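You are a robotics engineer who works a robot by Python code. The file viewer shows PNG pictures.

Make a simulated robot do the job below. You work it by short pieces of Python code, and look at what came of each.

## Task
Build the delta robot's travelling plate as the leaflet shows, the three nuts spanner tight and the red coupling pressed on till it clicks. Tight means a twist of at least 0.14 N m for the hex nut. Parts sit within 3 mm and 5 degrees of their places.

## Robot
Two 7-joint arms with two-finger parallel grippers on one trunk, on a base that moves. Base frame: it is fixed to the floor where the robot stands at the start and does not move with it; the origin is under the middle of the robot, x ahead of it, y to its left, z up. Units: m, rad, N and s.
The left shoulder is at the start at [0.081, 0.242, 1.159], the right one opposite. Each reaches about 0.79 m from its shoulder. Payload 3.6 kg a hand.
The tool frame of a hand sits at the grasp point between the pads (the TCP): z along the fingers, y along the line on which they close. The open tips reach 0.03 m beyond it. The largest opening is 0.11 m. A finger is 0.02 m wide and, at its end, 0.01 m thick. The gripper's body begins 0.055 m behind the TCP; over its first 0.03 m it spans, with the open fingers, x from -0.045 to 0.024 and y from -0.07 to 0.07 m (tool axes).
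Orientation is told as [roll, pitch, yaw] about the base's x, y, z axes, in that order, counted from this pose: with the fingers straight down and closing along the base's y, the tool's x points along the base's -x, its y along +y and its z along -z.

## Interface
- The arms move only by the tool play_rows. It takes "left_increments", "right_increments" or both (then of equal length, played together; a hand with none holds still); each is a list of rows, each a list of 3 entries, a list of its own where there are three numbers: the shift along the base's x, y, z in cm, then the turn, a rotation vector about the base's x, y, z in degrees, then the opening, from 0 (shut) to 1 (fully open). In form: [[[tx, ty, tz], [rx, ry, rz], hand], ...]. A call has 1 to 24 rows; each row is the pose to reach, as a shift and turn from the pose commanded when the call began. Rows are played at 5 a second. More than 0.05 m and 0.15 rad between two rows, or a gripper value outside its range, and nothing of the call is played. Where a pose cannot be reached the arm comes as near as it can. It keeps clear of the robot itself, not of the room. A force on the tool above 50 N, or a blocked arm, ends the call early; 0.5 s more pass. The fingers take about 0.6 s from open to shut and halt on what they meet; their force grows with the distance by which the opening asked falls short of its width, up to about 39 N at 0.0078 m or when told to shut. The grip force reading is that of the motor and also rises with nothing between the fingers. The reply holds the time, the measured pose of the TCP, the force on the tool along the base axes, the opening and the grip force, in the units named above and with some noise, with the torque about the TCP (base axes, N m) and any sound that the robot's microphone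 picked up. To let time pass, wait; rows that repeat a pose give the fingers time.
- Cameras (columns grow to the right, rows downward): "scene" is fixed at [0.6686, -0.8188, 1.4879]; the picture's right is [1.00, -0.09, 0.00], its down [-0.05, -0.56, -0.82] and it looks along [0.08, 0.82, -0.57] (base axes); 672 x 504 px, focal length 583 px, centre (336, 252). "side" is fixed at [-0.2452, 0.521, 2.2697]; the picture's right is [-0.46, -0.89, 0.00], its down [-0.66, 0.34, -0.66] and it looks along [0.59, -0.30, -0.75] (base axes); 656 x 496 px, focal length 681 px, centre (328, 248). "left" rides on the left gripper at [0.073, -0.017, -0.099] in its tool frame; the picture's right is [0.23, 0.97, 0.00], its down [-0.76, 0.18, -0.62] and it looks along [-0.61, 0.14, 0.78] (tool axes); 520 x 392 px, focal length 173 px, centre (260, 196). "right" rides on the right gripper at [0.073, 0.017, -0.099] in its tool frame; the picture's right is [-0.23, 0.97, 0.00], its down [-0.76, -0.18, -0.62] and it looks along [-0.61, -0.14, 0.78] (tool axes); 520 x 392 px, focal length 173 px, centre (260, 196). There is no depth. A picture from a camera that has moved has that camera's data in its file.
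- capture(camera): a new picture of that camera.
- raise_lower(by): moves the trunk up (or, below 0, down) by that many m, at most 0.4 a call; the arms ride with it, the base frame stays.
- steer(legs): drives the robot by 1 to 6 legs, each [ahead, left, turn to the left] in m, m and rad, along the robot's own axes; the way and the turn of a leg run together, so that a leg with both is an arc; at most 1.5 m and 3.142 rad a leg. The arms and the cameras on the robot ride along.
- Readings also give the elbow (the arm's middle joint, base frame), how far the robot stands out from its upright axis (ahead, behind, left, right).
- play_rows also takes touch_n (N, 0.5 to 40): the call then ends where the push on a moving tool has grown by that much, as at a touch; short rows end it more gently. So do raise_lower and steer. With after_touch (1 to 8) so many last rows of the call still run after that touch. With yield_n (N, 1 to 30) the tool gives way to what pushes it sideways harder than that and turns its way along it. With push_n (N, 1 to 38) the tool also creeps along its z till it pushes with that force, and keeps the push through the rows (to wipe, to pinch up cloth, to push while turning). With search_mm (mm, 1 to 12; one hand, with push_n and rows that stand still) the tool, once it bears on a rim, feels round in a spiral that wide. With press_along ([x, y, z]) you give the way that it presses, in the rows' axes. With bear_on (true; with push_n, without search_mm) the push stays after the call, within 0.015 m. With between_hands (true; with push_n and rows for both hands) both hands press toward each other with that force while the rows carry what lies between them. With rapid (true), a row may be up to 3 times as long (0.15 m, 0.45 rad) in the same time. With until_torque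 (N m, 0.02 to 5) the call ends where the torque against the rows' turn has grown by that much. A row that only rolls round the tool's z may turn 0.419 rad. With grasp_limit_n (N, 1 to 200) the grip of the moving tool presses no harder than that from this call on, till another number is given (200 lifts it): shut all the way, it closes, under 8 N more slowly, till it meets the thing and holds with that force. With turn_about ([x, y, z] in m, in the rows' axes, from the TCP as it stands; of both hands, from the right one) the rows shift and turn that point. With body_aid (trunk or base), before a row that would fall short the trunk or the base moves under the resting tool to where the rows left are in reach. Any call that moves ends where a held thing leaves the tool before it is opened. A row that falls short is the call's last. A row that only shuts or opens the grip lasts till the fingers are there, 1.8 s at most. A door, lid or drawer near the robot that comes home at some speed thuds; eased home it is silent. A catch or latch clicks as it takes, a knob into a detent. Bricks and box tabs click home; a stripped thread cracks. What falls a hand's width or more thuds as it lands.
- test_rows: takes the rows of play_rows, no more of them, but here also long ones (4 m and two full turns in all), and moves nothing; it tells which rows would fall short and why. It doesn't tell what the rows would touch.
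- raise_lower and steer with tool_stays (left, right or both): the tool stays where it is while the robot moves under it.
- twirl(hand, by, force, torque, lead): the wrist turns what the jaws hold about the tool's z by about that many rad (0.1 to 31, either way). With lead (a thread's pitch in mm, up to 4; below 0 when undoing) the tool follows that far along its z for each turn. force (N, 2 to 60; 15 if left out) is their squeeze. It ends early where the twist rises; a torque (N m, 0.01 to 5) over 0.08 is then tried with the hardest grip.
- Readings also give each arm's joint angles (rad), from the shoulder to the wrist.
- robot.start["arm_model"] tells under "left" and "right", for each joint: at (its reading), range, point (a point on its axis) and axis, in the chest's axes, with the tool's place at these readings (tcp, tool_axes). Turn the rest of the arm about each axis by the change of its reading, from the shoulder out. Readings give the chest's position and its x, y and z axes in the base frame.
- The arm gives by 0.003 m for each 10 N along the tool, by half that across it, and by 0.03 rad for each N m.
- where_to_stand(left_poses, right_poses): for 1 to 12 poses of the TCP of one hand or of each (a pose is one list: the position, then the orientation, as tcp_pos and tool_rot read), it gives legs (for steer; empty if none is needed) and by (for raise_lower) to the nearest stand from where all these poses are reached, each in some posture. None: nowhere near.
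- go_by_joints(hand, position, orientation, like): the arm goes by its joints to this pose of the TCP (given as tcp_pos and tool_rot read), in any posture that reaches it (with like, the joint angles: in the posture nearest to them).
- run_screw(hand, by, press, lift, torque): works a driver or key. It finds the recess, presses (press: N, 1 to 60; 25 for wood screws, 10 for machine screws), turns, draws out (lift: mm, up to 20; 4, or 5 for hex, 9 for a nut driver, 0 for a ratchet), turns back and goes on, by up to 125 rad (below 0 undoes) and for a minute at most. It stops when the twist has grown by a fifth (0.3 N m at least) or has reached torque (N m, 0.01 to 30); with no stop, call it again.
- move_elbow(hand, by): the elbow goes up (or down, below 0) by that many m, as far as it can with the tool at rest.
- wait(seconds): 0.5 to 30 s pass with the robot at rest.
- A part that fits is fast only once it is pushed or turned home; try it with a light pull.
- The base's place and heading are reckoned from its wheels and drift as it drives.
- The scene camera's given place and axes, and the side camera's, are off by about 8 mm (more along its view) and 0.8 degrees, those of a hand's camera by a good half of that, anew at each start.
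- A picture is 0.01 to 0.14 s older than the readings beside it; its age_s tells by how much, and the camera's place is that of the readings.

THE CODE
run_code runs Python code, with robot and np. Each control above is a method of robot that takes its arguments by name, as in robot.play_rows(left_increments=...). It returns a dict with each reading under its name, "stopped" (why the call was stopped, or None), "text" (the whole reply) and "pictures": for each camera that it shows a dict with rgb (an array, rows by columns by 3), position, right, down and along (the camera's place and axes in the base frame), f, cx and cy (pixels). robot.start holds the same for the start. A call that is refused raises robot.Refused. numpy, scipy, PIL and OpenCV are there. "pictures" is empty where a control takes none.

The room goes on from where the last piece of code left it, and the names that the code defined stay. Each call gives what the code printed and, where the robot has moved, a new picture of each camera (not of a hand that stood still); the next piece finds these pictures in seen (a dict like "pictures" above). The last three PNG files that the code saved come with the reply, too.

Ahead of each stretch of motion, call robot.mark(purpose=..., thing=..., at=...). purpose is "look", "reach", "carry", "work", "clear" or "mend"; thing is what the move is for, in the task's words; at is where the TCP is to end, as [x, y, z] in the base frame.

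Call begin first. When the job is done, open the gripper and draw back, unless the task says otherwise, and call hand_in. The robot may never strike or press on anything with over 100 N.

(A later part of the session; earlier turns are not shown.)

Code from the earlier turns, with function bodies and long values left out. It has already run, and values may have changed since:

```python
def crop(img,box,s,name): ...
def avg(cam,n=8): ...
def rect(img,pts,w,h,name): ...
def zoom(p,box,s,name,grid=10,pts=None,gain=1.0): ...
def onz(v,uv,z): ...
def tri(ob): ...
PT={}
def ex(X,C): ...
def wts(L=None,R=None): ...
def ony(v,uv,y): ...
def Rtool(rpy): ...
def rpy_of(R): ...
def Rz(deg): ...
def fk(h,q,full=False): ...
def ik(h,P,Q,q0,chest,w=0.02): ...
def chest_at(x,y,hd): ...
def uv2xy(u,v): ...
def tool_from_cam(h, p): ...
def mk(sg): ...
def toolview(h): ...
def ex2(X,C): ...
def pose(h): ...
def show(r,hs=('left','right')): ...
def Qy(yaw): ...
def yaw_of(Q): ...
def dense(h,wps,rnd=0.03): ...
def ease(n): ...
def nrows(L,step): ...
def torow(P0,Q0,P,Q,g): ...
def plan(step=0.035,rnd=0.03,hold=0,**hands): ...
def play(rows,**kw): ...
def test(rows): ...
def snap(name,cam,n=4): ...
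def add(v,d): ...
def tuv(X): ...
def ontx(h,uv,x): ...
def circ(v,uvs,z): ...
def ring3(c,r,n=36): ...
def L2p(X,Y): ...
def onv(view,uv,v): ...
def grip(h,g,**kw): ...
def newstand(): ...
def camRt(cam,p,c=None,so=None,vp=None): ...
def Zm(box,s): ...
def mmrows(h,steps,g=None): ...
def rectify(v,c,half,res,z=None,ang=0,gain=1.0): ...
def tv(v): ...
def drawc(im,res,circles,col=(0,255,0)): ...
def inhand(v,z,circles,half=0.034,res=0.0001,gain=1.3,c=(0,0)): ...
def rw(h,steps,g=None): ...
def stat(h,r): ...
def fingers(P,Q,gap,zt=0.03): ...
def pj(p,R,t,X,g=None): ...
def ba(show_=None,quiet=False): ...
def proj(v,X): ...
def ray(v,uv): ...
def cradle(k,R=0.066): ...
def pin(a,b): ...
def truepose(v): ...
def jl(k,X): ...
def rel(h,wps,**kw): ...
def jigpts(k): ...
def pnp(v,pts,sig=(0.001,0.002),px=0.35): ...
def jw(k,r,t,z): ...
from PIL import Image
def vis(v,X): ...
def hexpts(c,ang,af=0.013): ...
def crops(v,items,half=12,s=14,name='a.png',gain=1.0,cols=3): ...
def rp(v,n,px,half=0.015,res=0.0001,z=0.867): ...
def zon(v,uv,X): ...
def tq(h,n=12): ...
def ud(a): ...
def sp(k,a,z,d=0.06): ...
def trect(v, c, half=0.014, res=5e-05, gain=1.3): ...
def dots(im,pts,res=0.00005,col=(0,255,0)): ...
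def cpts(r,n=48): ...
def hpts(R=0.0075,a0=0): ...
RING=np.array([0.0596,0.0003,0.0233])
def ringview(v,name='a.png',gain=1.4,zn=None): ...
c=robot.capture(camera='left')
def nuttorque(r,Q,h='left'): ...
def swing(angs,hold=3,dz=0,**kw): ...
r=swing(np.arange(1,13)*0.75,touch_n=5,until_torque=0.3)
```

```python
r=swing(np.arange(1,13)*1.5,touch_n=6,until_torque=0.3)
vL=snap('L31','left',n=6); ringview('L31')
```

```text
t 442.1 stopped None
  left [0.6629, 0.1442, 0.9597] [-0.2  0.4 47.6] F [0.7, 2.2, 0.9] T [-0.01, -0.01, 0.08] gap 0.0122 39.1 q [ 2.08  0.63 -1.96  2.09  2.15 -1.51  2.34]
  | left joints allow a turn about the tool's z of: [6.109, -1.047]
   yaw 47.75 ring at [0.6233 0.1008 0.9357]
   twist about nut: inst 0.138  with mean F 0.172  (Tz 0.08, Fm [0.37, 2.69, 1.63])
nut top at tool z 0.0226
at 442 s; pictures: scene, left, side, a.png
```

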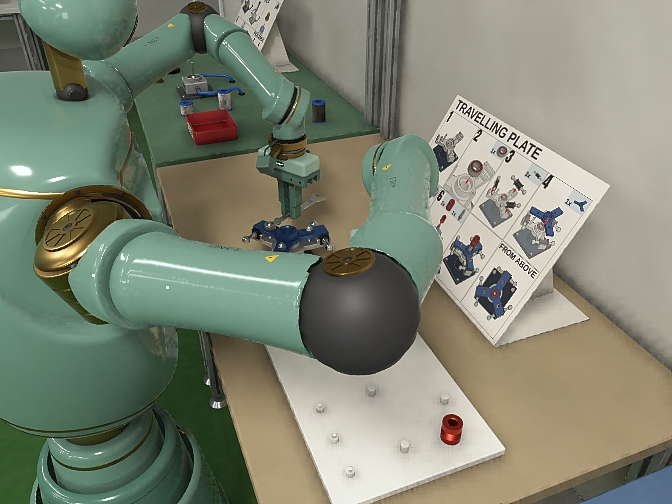

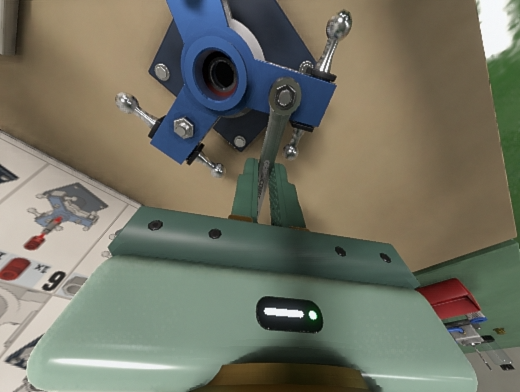

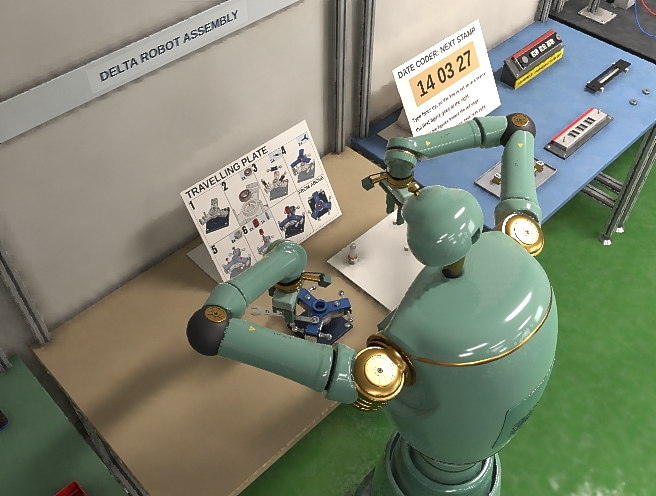

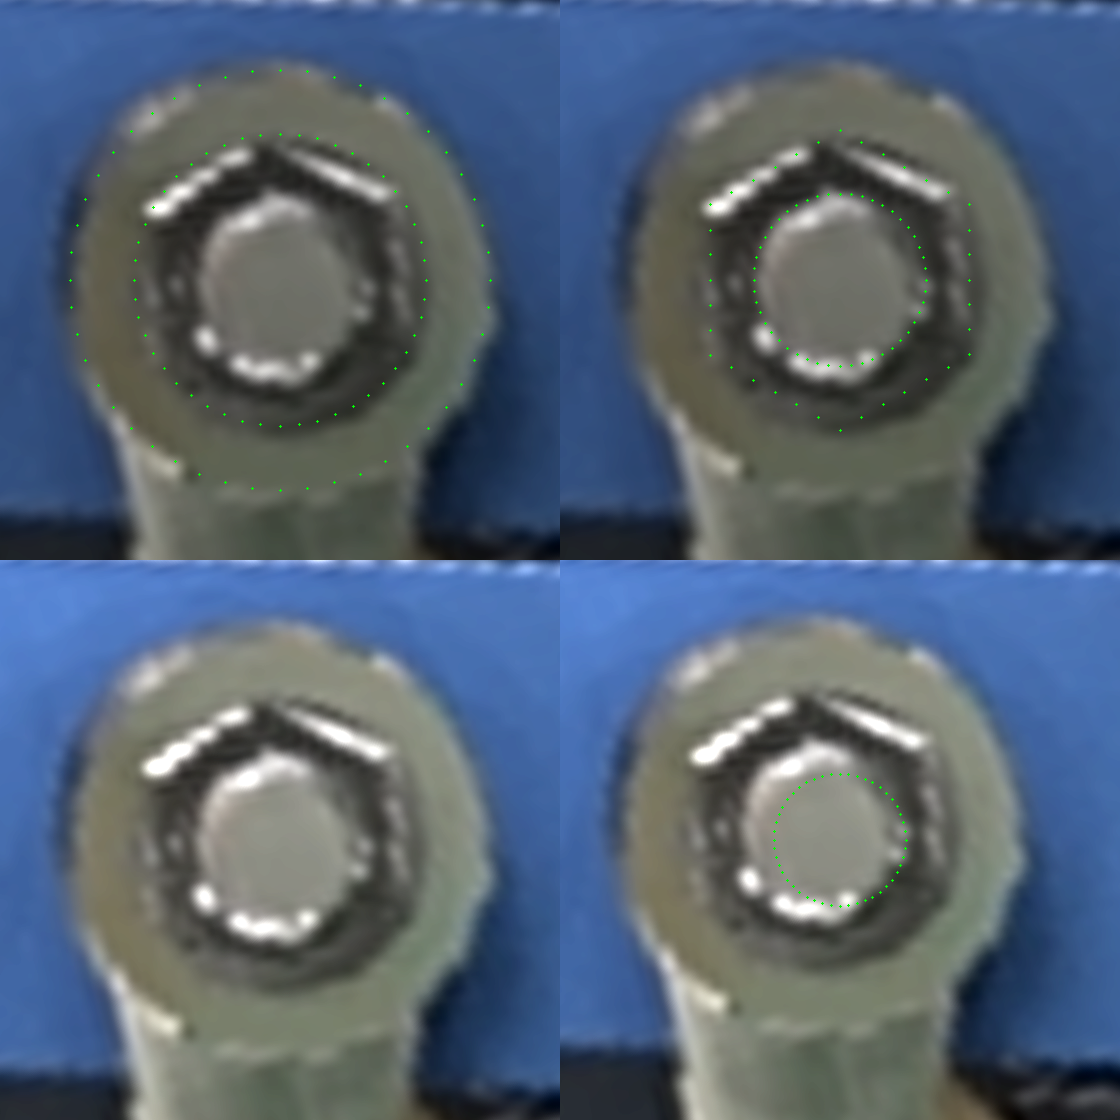

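```python
r=swing(np.arange(1,12)*2.0,hold=4,dz=0.3,touch_n=7,until_torque=0.35)
vL=snap('L32','left',n=6); ringview('L32')
```

```text
t 445.6 stopped None
  left [0.6771, 0.1262, 0.961] [ 0.   0.2 25.6] F [0.3, 1.9, -1.2] T [0.05, -0.07, 0.05] gap 0.0122 38.9 q [ 2.02  0.57 -1.9   2.03  2.16 -1.57  2.  ]
  | left joints allow a turn about the tool's z of: [5.76, -1.571]
   yaw 25.81 ring at [0.6238 0.1015 0.9364]
   twist about nut: inst 0.145  with mean F 0.209  (Tz 0.05, Fm [-0.07, 2.92, -0.71])
nut top at tool z 0.0236
at 446 s; pictures: scene, left, side, a.png
```

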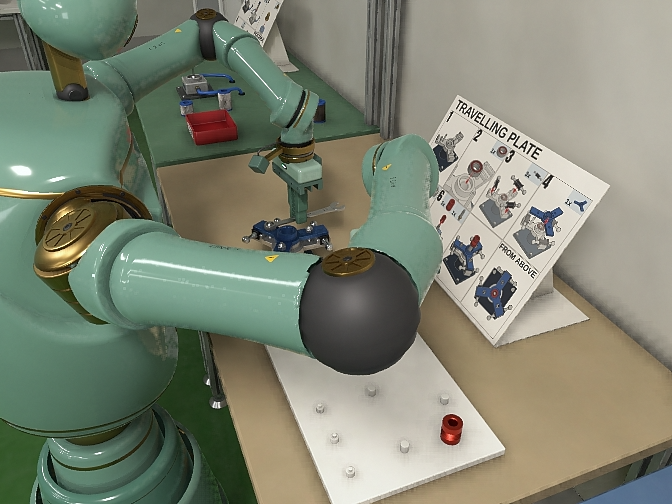

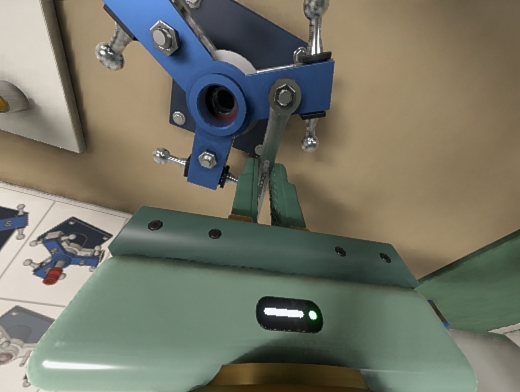

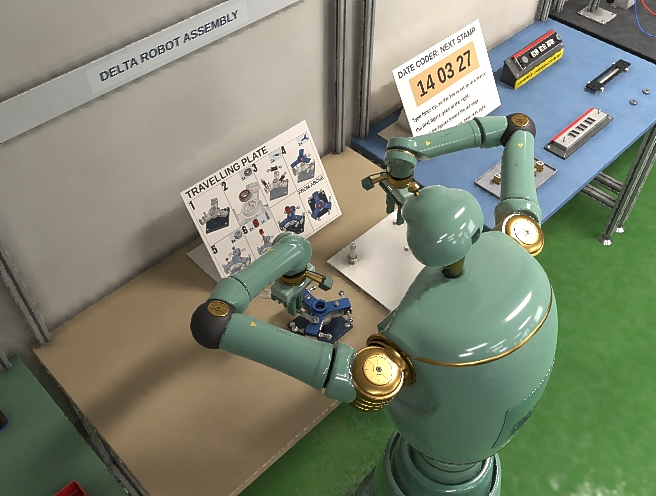

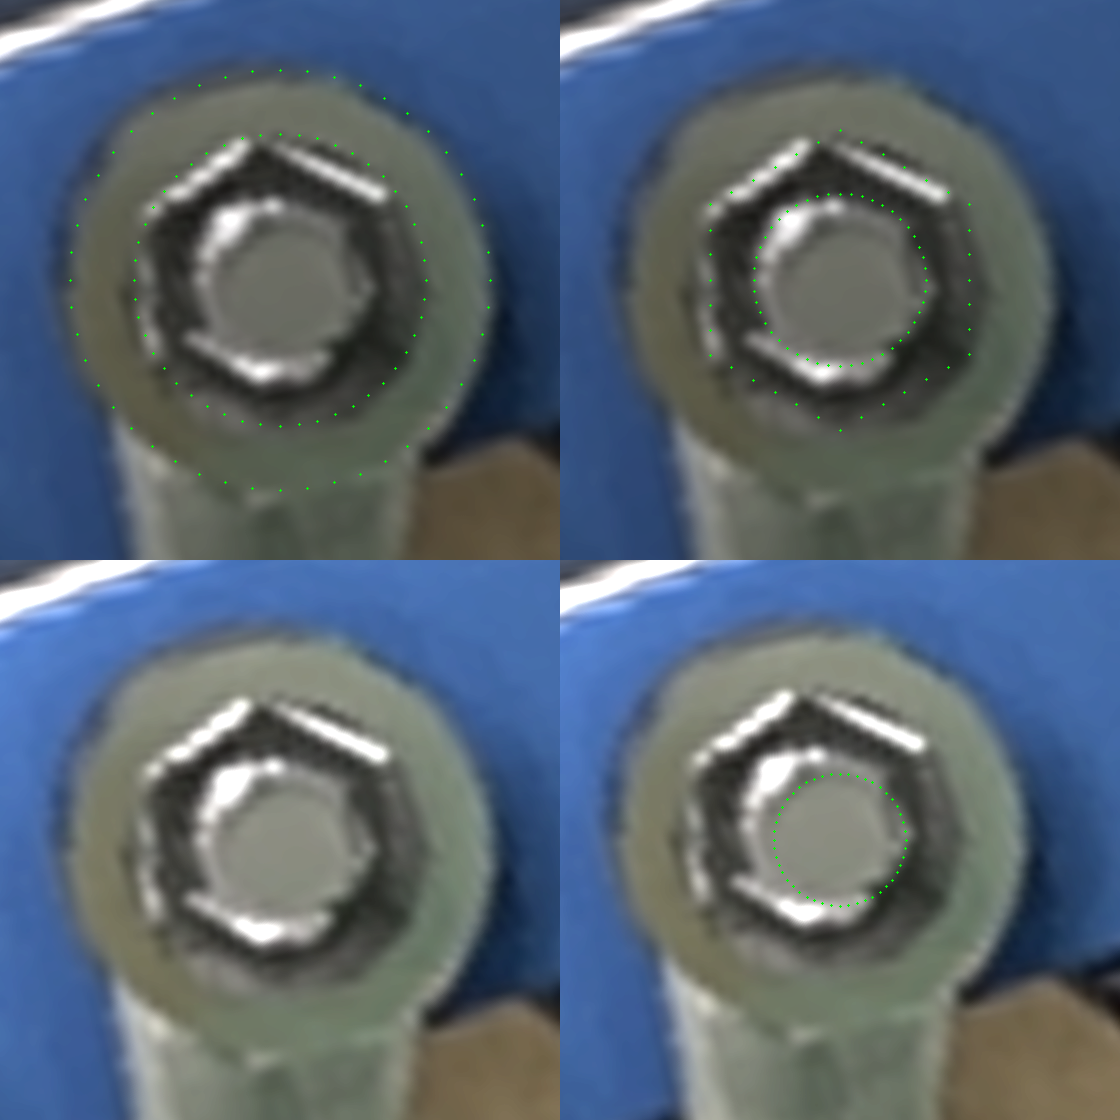

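```python
r=swing(np.arange(1,7)*11/6,hold=5,dz=0.2,touch_n=7,until_torque=0.35)
vL=snap('L33','left',n=6); ringview('L33')
ims=[rectify('L33',PT[k]*[1,1,0]+[0,0,0.936],0.012,0.00005,gain=1.3) for k in('s0','s2')]
Image.fromarray(np.hstack(ims)).save('b.png')
```

```text
t 448.9 stopped None
  left [0.6801, 0.1154, 0.96] [-0.1  0.  14.6] F [0.0, 2.8, -0.4] T [0.05, -0.14, 0.11] gap 0.0122 38.9 q [ 1.99  0.54 -1.86  2.02  2.16 -1.59  1.84]
  | left joints allow a turn about the tool's z of: [5.585, -1.745]
   yaw 14.82 ring at [0.623  0.1015 0.9362]
   twist about nut: inst 0.271  with mean F 0.244  (Tz 0.11, Fm [0.66, 2.5, -0.96])
nut top at tool z 0.0236
at 449 s; pictures: scene, left, side, a.png, b.png
```

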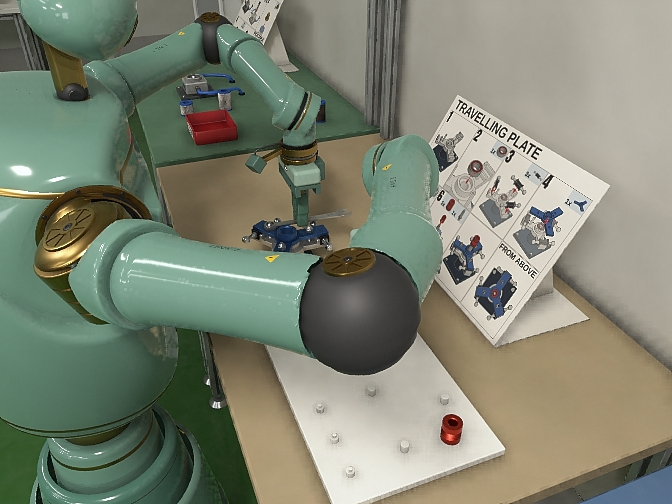

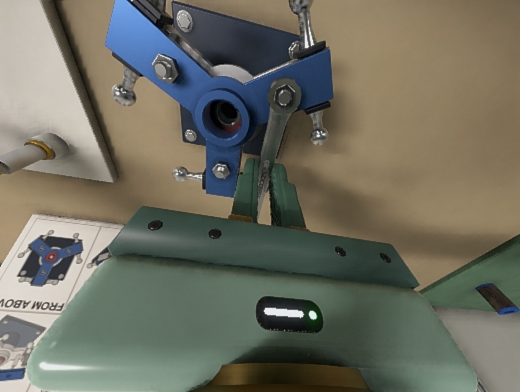

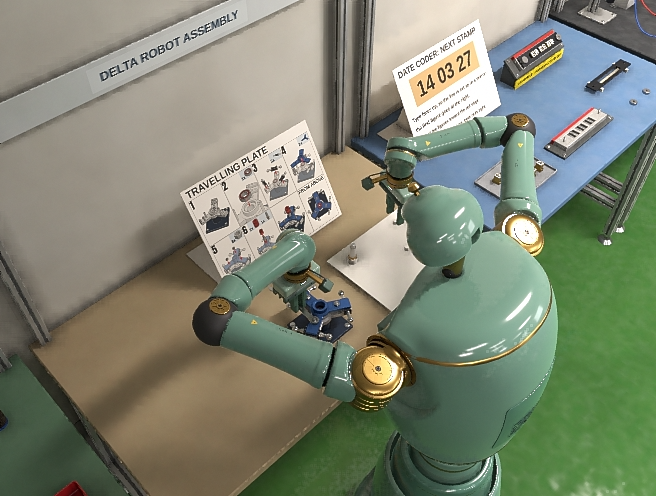

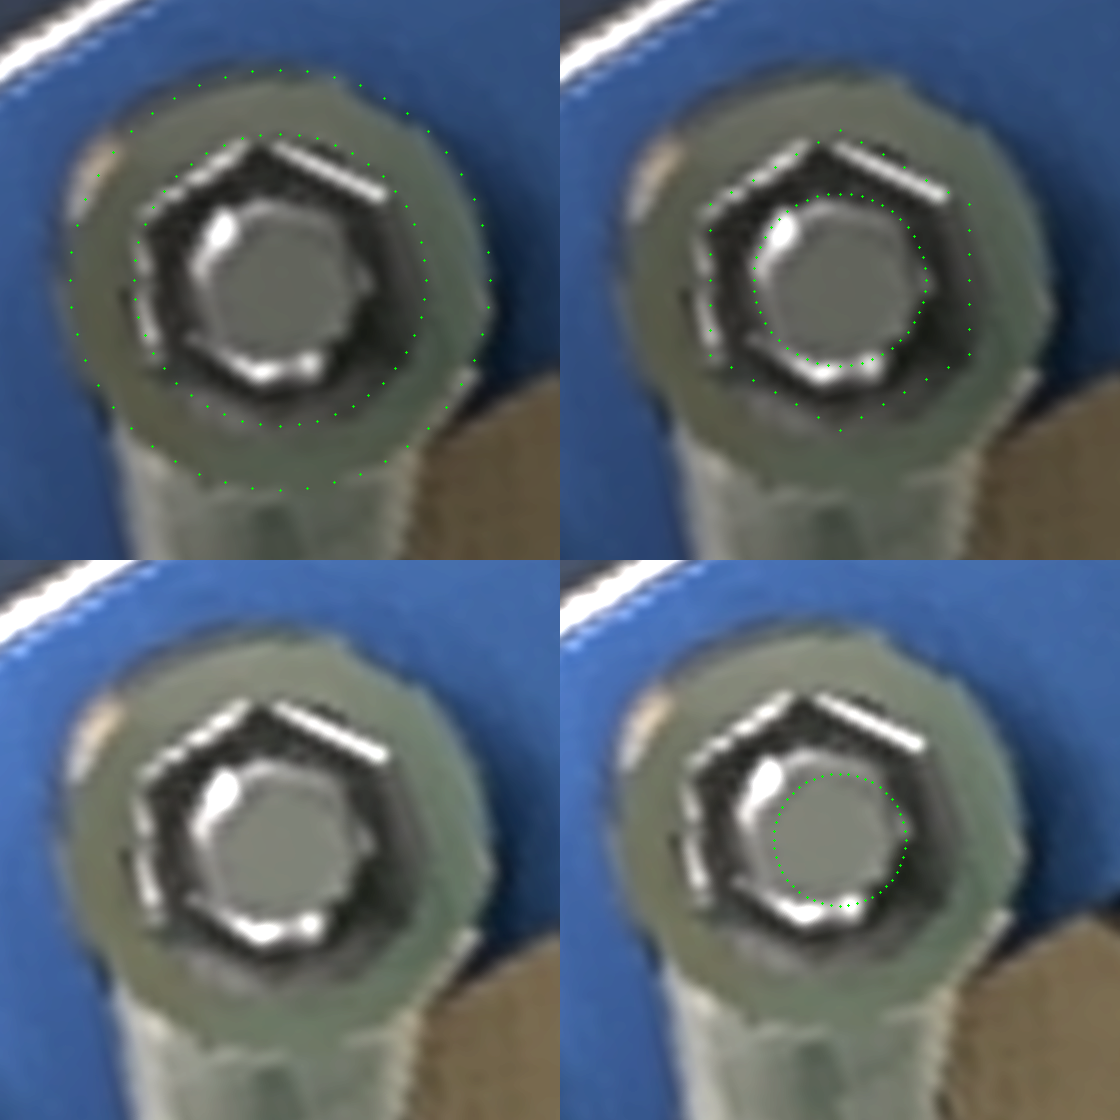

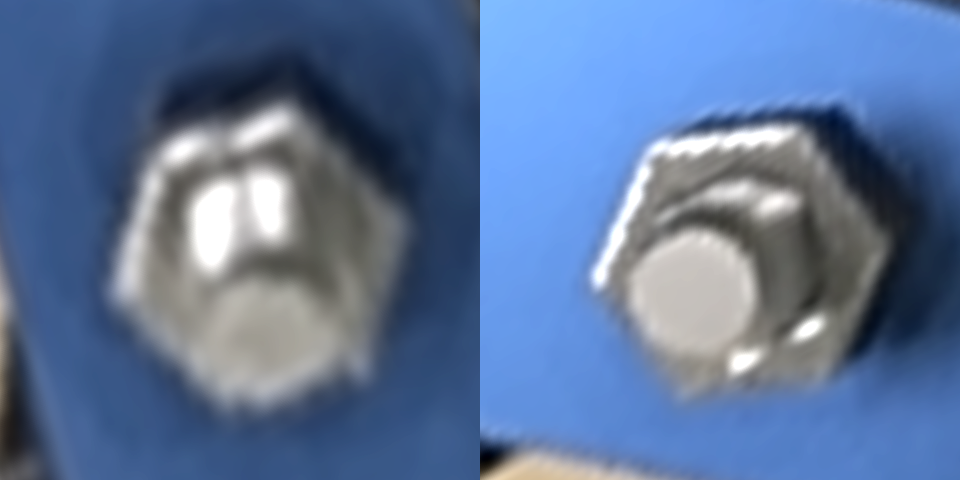

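```python
def ringrows(seq):
    P0,Q0=pose('left'); out=[]
    for X,a in seq:
        Q=Qy(a); out.append(torow(P0,Q0,np.array(X)-Q@RING,Q,0.0))
    return {'left_increments':out}
def hop(k,a1,zend=0.9505,n=7):
    P0,Q0=pose('left'); X0=P0+Q0@RING; a0=yaw_of(Q0)
    seq=[(X0,a0+2),(X0+[0,0,0.0005],a0+4),(X0+[0,0,0.004],a0+4.5),(X0+[0,0,0.011],a0+4.5),(X0+[0,0,0.019],a0+4.5)]
    X1=PT['s%d'%k]*[1,1,0]+[0,0,0.957]; Xa=X0+[0,0,0.019]
    for f in ease(n):
        seq.append((Xa+(X1-Xa)*f+[0,0,0.007*np.sin(np.pi*f)],a0+4.5+(a1-a0-4.5)*f))
    seq+=[(X1*[1,1,0]+[0,0,(0.957+zend)/2],a1),(X1*[1,1,0]+[0,0,zend],a1)]
    return ringrows(seq)
rows=hop(0,44.5); t=test(rows)
if 'every row' in t:
    robot.mark(purpose='carry',thing='spanner',at=list(sp(0,44.5,0.974)))
    r=play(rows)
    vL=snap('L34','left',n=6); print(pose('left')); ringview('L34')
```

```text
14 rows: every row is in reach
t 452.2 stopped None
  left [0.7378, 0.1229, 0.9745] [-0.1  0.4 44.1] F [0.0, -0.2, -0.3] T [-0.01, 0.01, -0.03] gap 0.0122 39.6 q [ 2.05  0.44 -1.93  1.76  2.27 -1.55  2.15]
  | left joints allow a turn about the tool's z of: [5.934, -1.396]
(array([0.7378, 0.1231, 0.9734]), array([[-0.7158, -0.6983, -0.0034],
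       [-0.6983,  0.7158, -0.0057],
       [ 0.0064, -0.0017, -1.    ]]))
nut top at tool z 0.0374
at 452 s; pictures: scene, left, side, a.png
```

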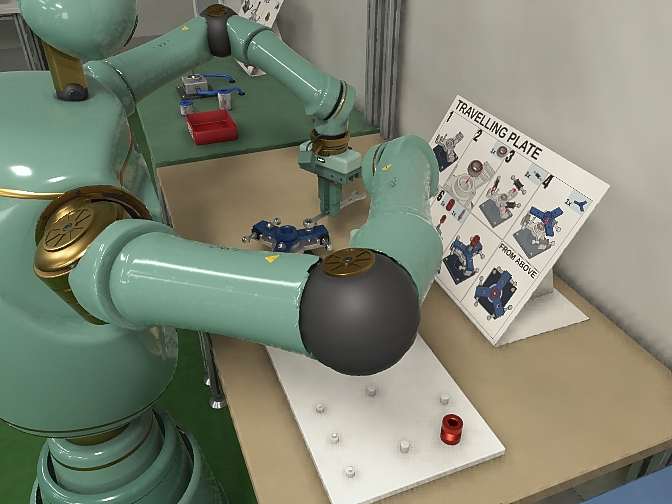

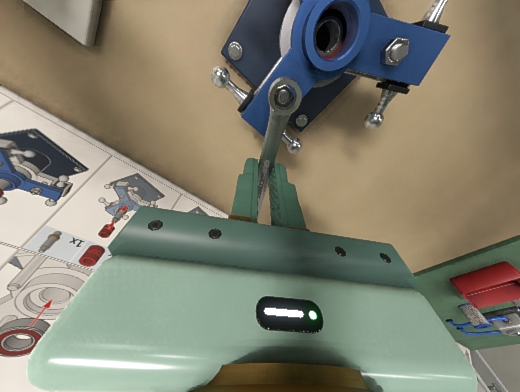

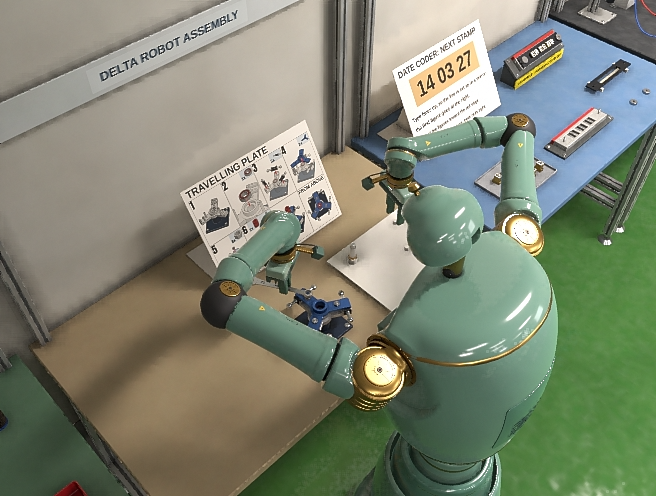

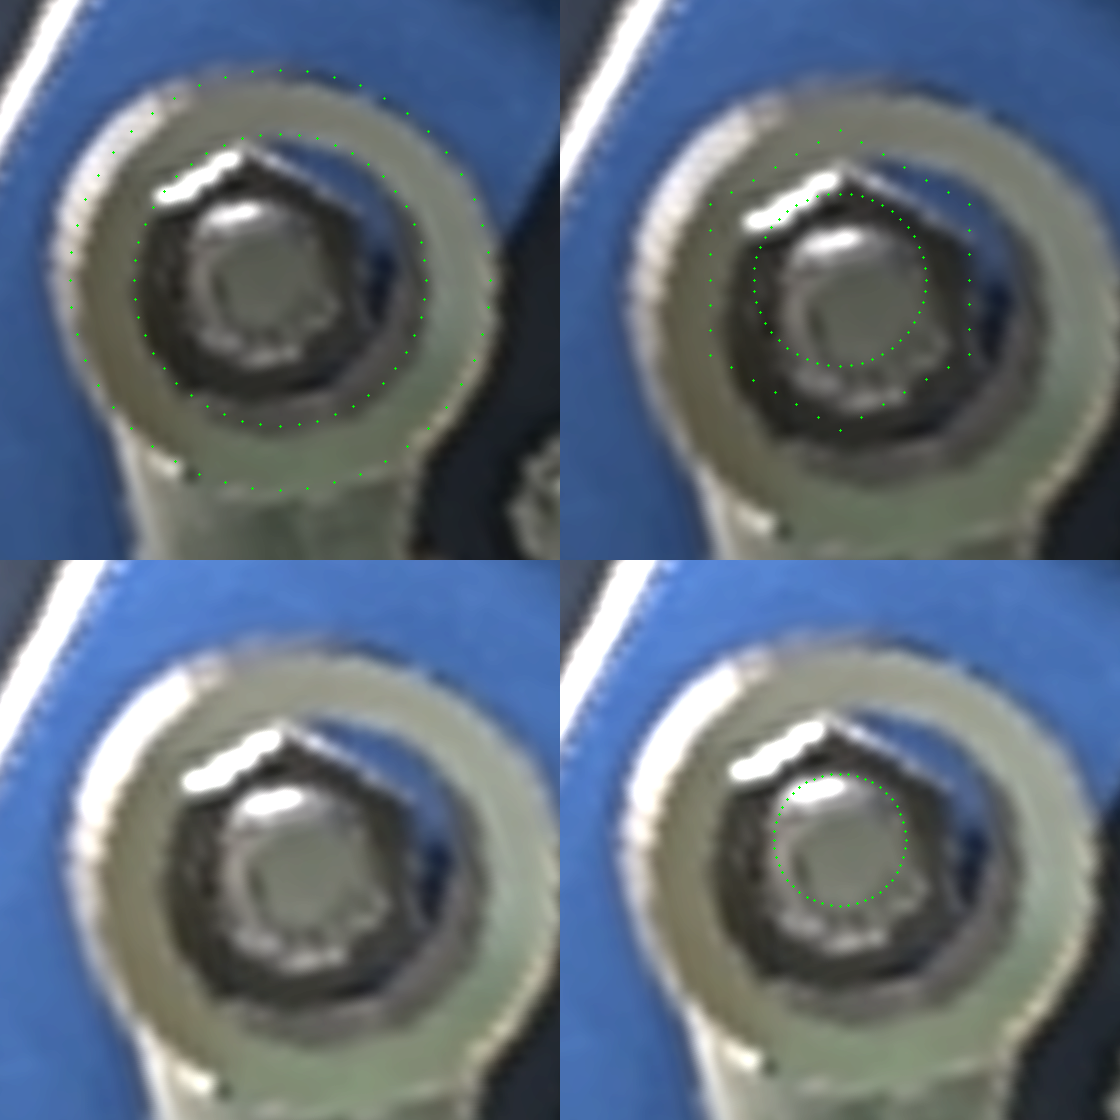

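```python
r=play(rw('left',[(0.4,0.6,-2.5),(0.7,1.05,-5.2),(0.7,1.05,-6.5)]))
vL=snap('L35','left',n=6); print(pose('left')); ringview('L35')
```

```text
t 453.1 stopped None
  left [0.7376, 0.1223, 0.967] [ 0.   0.5 44.1] F [0.2, 0.6, -0.6] T [-0.03, 0.01, 0.01] gap 0.0122 39.1 q [ 2.04  0.44 -1.93  1.76  2.25 -1.54  2.14]
  | left joints allow a turn about the tool's z of: [5.934, -1.396]
(array([0.7385, 0.1235, 0.9678]), array([[-0.7163, -0.6978, -0.0043],
       [-0.6978,  0.7163, -0.0057],
       [ 0.0071, -0.0011, -1.    ]]))
nut top at tool z 0.0318
at 453 s; pictures: scene, left, side, a.png
```

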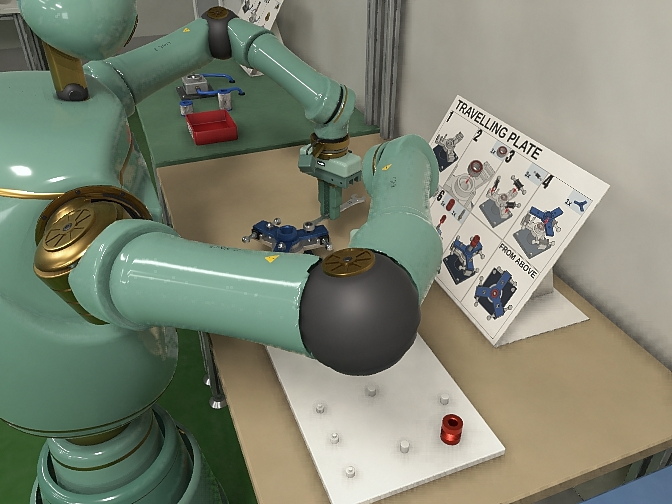

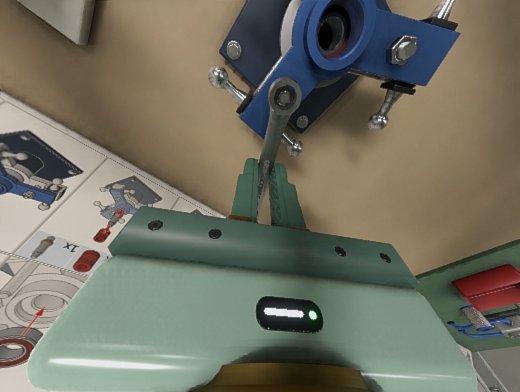

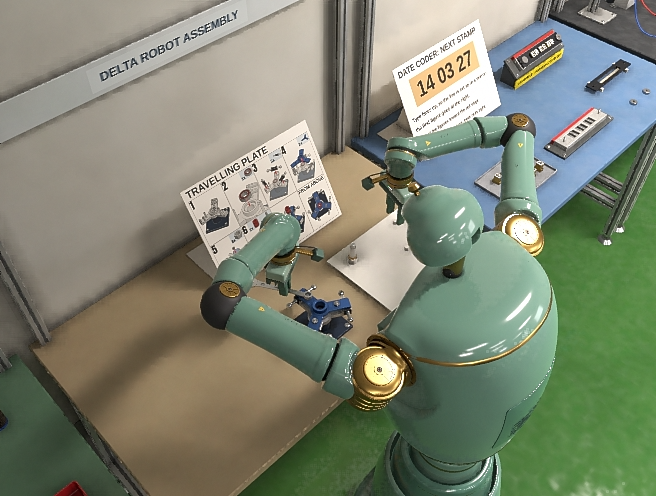

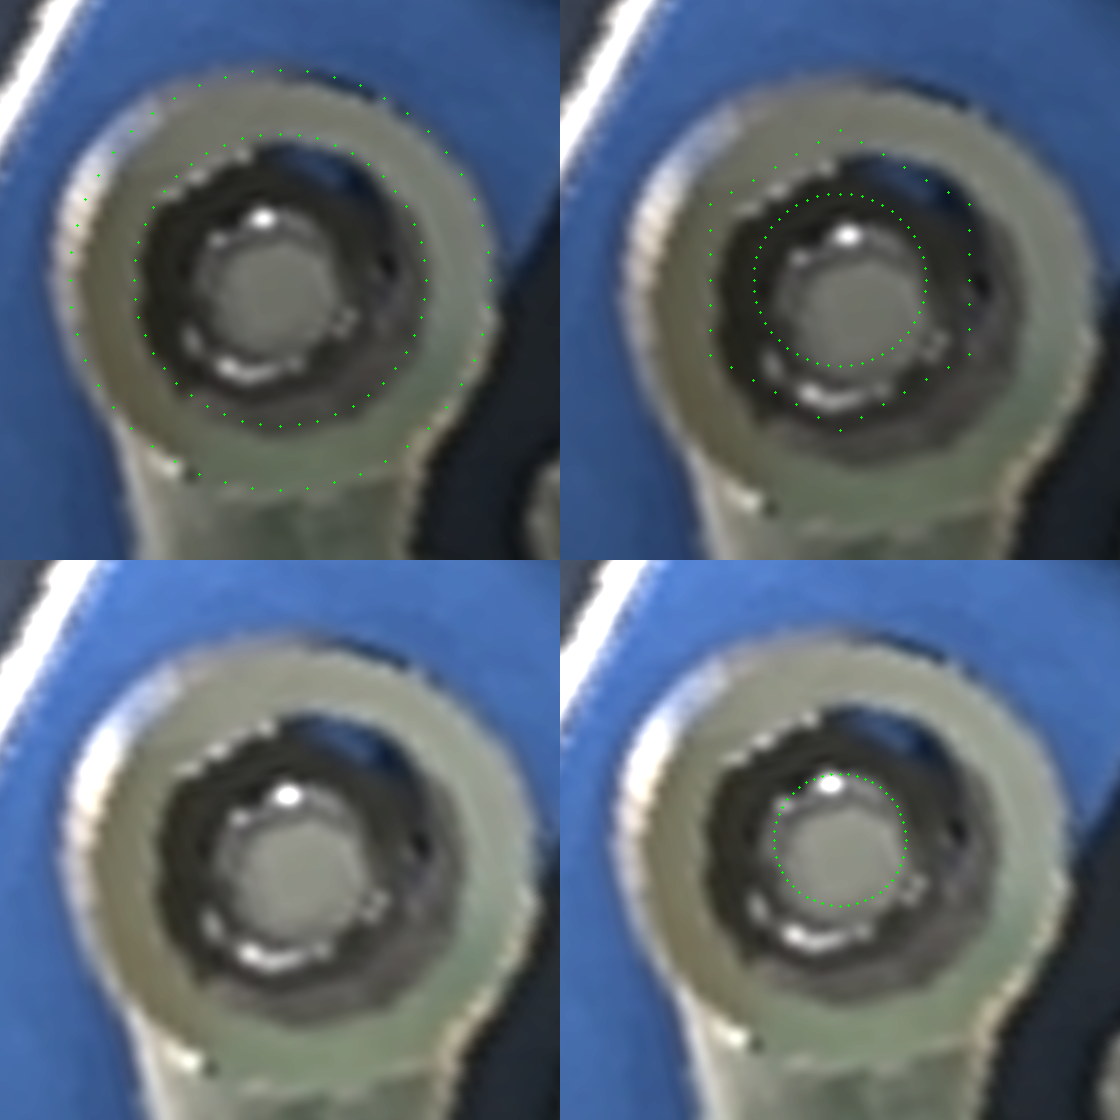

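```python
r=play(rw('left',[(0.6,0.6,-0.5),(0.9,0.9,-1.0)]))
vL=snap('L36','left',n=6); print(pose('left')); ringview('L36')
```

```text
t 453.9 stopped None
  left [0.7383, 0.1237, 0.9665] [ 0.   0.5 44.1] F [-1.0, 0.1, -1.0] T [0.0, 0.02, 0.0] gap 0.0122 38.8 q [ 2.04  0.44 -1.93  1.76  2.25 -1.54  2.14]
  | left joints allow a turn about the tool's z of: [5.934, -1.396]
(array([0.7398, 0.1238, 0.9661]), array([[-0.7159, -0.6981, -0.006 ],
       [-0.6981,  0.716 , -0.0052],
       [ 0.0079,  0.0005, -1.    ]]))
nut top at tool z 0.0301
at 454 s; pictures: scene, side, a.png
```

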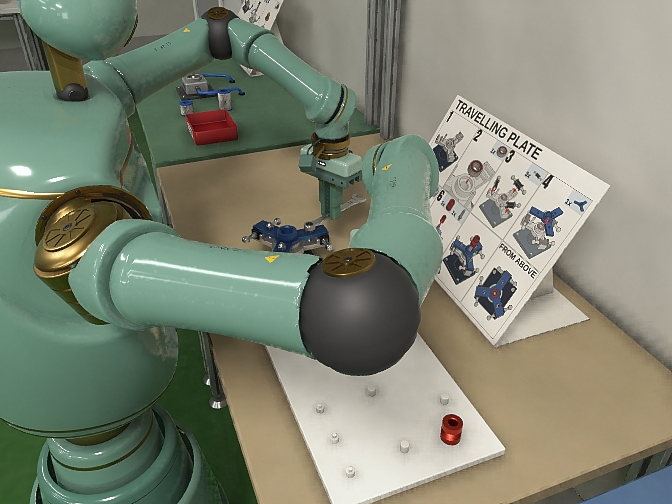

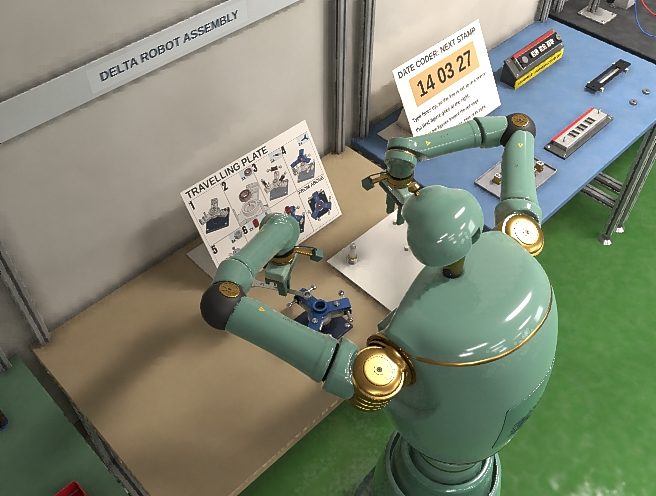

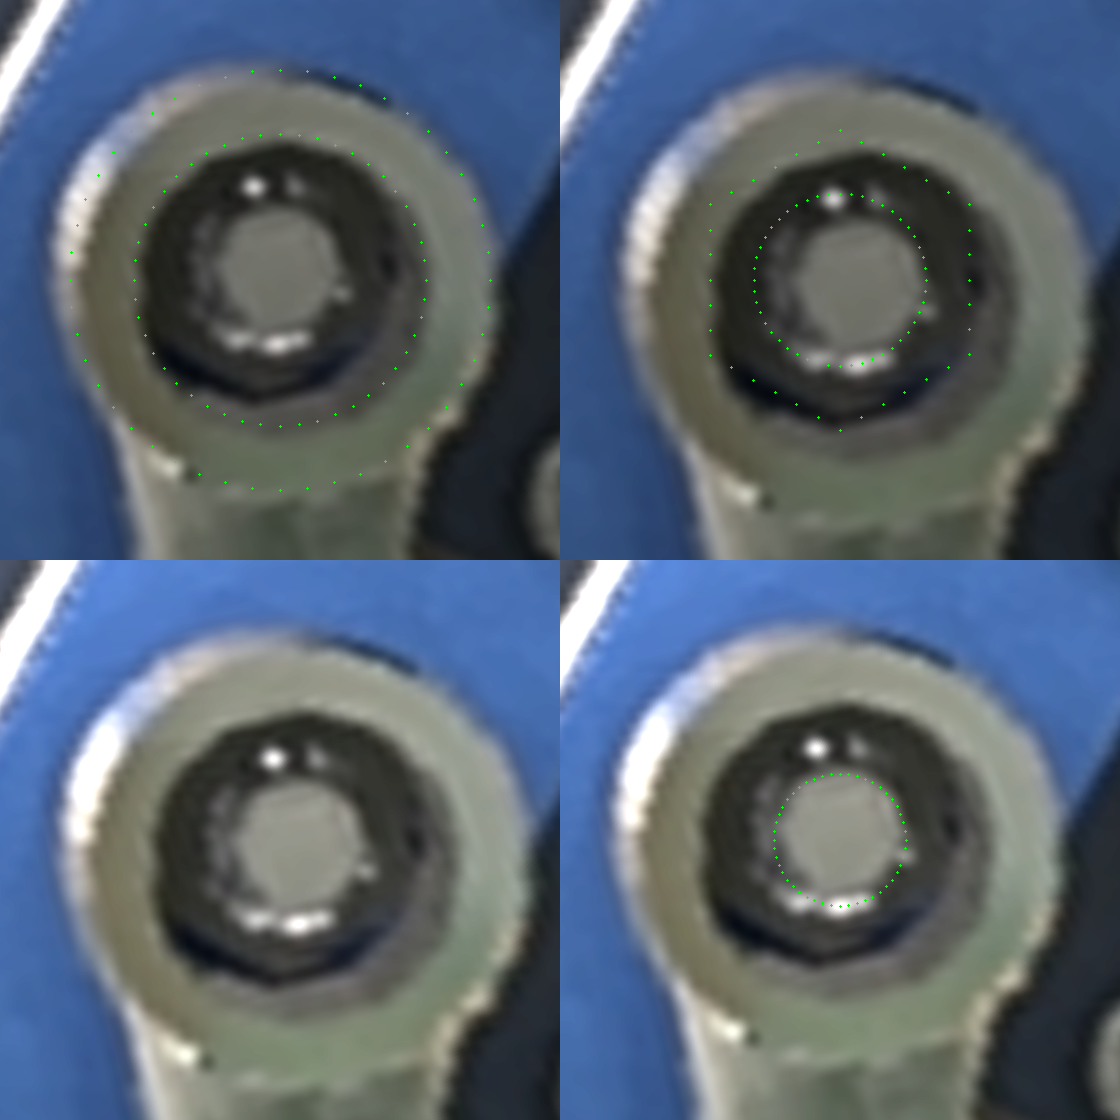

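```python
robot.mark(purpose='work',thing='spanner',at=list(sp(0,44.5,0.9605)))
r=play(rw('left',[(0,0,0)]*7),push_n=3); print(r.get('left_mean force'))
vL=snap('L37','left',n=6); print(pose('left')); ringview('L37')
```

```text
t 455.6 stopped None
  left [0.7382, 0.1232, 0.9589] [ 0.   0.6 44.1] F [-1.0, -0.2, 0.1] T [-0.04, 0.11, -0.04] gap 0.0122 38.7 q [ 2.02  0.44 -1.94  1.75  2.24 -1.53  2.14]
  | left joints allow a turn about the tool's z of: [5.76, -1.396]
[-0.82, -0.41, -0.37]
(array([0.7379, 0.1243, 0.9591]), array([[-0.7172, -0.6968, -0.0059],
       [-0.6968,  0.7172, -0.0081],
       [ 0.0098, -0.0017, -1.    ]]))
nut top at tool z 0.0231
at 456 s; pictures: scene, left, side, a.png
```

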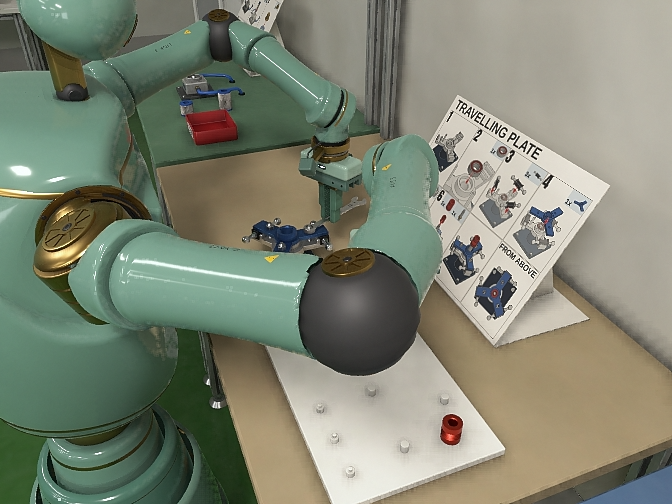

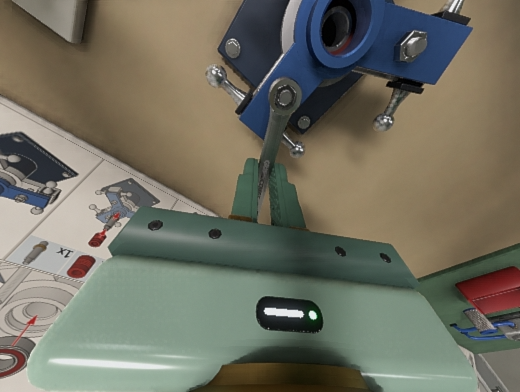

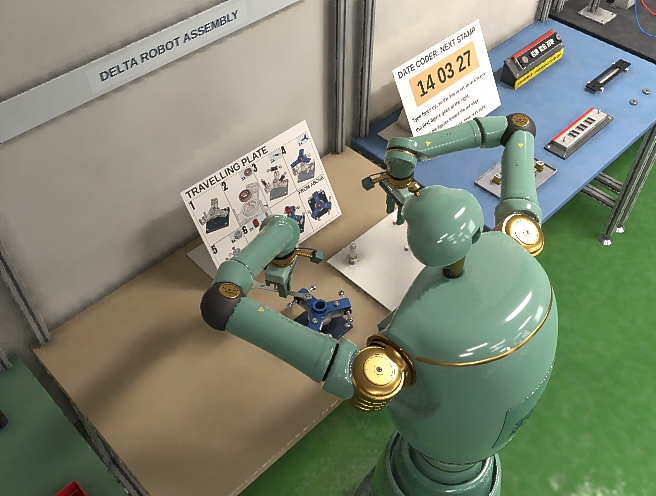

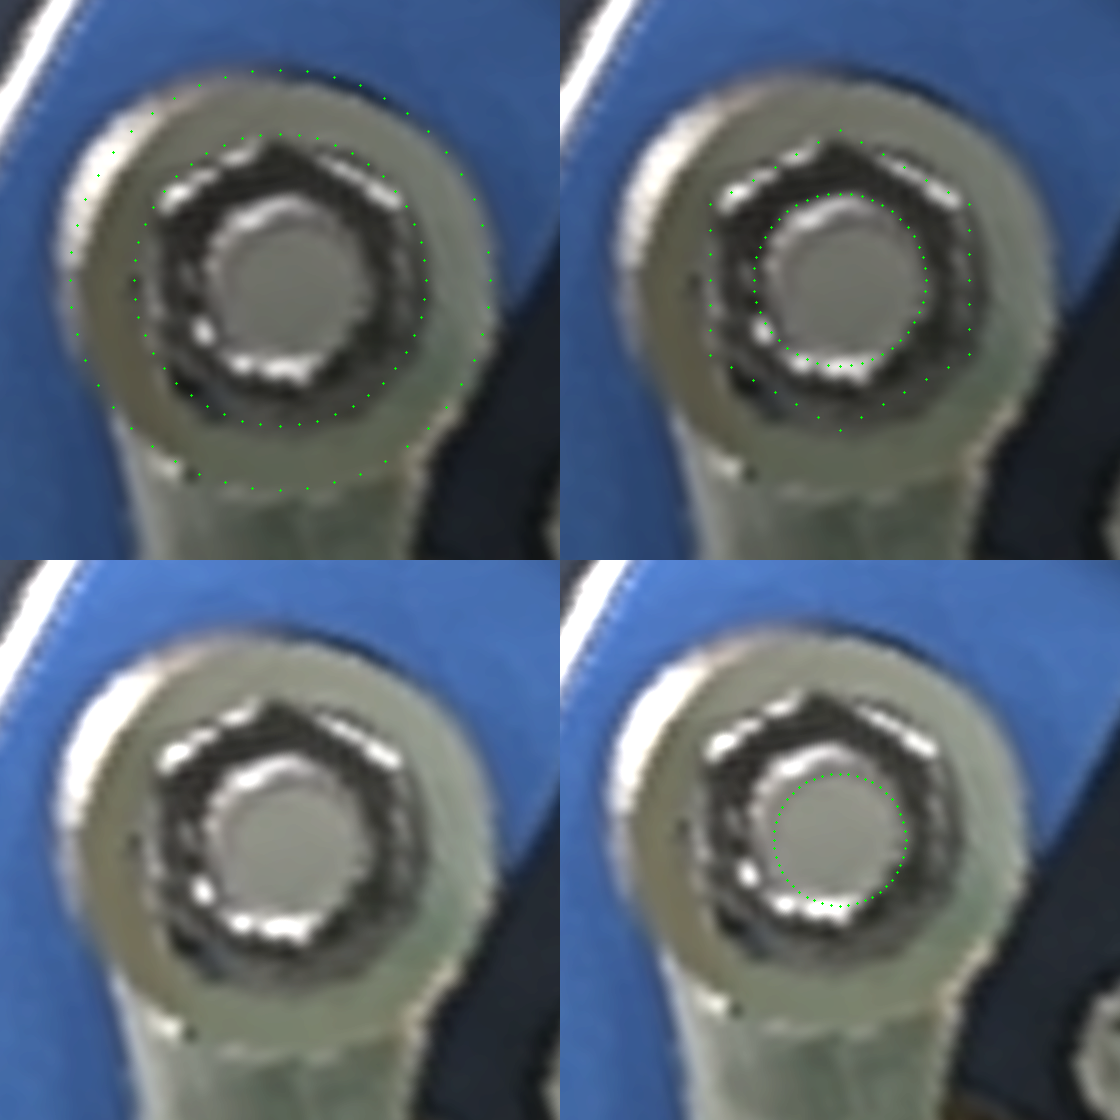

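```python
robot.mark(purpose='work',thing='nut',at=list(sp(0,0,0.96)))
r=swing(ease(15)*40,hold=4,dz=0.5,touch_n=7,until_torque=0.35)
vL=snap('L38','left',n=6); ringview('L38')
```

```text
t 459.7 stopped stopped in row 11 (left hand): the torque grew by the amount asked; the commanded pose is now the measured one
  left [0.7525, 0.0979, 0.9591] [ 0.3  0.3 15.6] F [-2.0, -0.4, -1.5] T [0.03, -0.05, 0.08] gap 0.0122 39.4 q [ 1.95  0.36 -1.84  1.68  2.23 -1.63  1.71]
  | left joints allow a turn about the tool's z of: [5.411, -1.92]
  | stopped in row 11 (left hand): the torque grew by the amount asked; the commanded pose is now the measured one
   yaw 15.86 ring at [0.6952 0.0838 0.936 ]
   twist about nut: inst 0.089  with mean F 0.089  (Tz 0.08, Fm [-2.0, -0.4, -1.5])
nut top at tool z 0.023
at 460 s; pictures: scene, left, side, a.png
```

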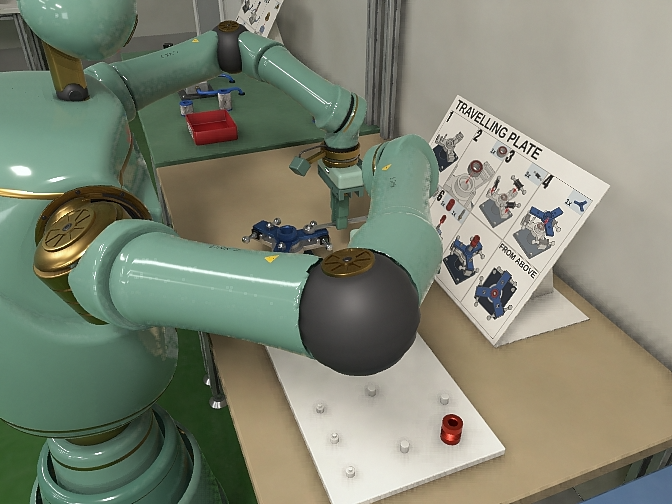

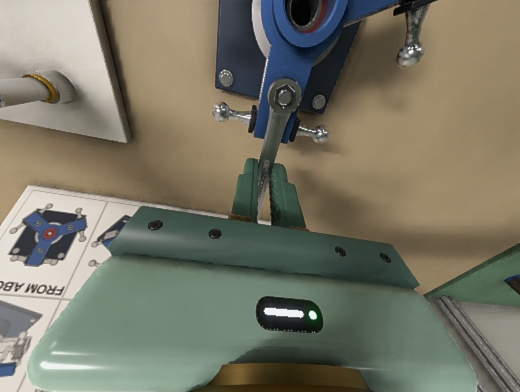

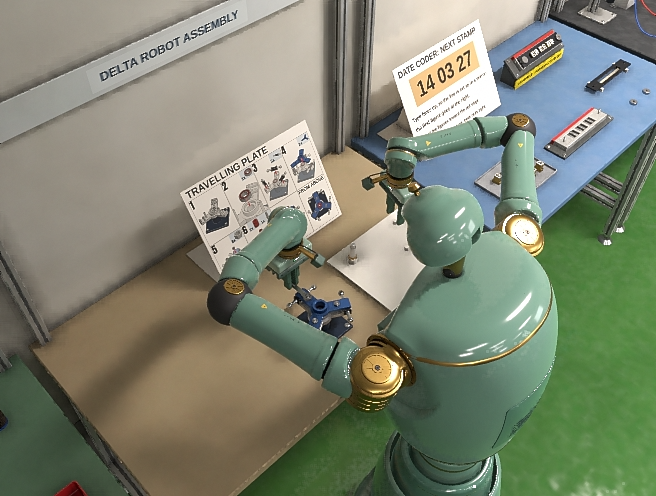

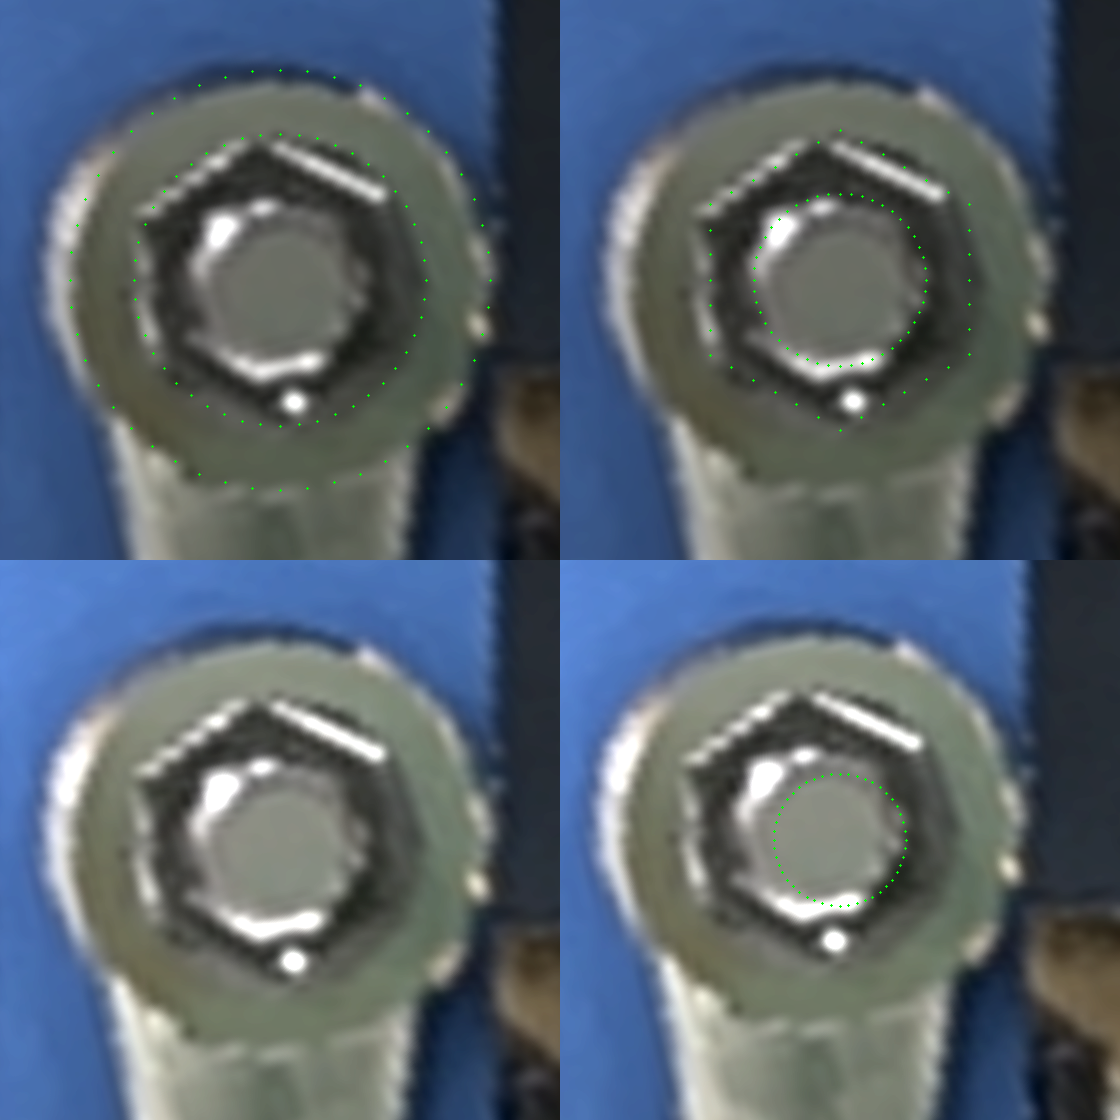

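```python
r=swing(np.arange(1,8)*1.0,hold=5,dz=0.4,touch_n=8,until_torque=0.45)
vL=snap('L39','left',n=6); ringview('L39')
```

```text
t 463.8 stopped None
  left [0.7538, 0.092, 0.9601] [0.4 0.2 9.4] F [-2.5, 3.2, -0.5] T [0.03, -0.04, 0.34] gap 0.0124 39.5 q [ 1.94  0.35 -1.82  1.67  2.23 -1.65  1.63]
  | left joints allow a turn about the tool's z of: [5.236, -1.92]
   yaw 9.58 ring at [0.6952 0.084  0.9381]
   twist about nut: inst 0.552  with mean F 0.577  (Tz 0.34, Fm [-2.66, 3.6, 0.06])
nut top at tool z 0.0254
at 464 s; pictures: scene, left, side, a.png
```

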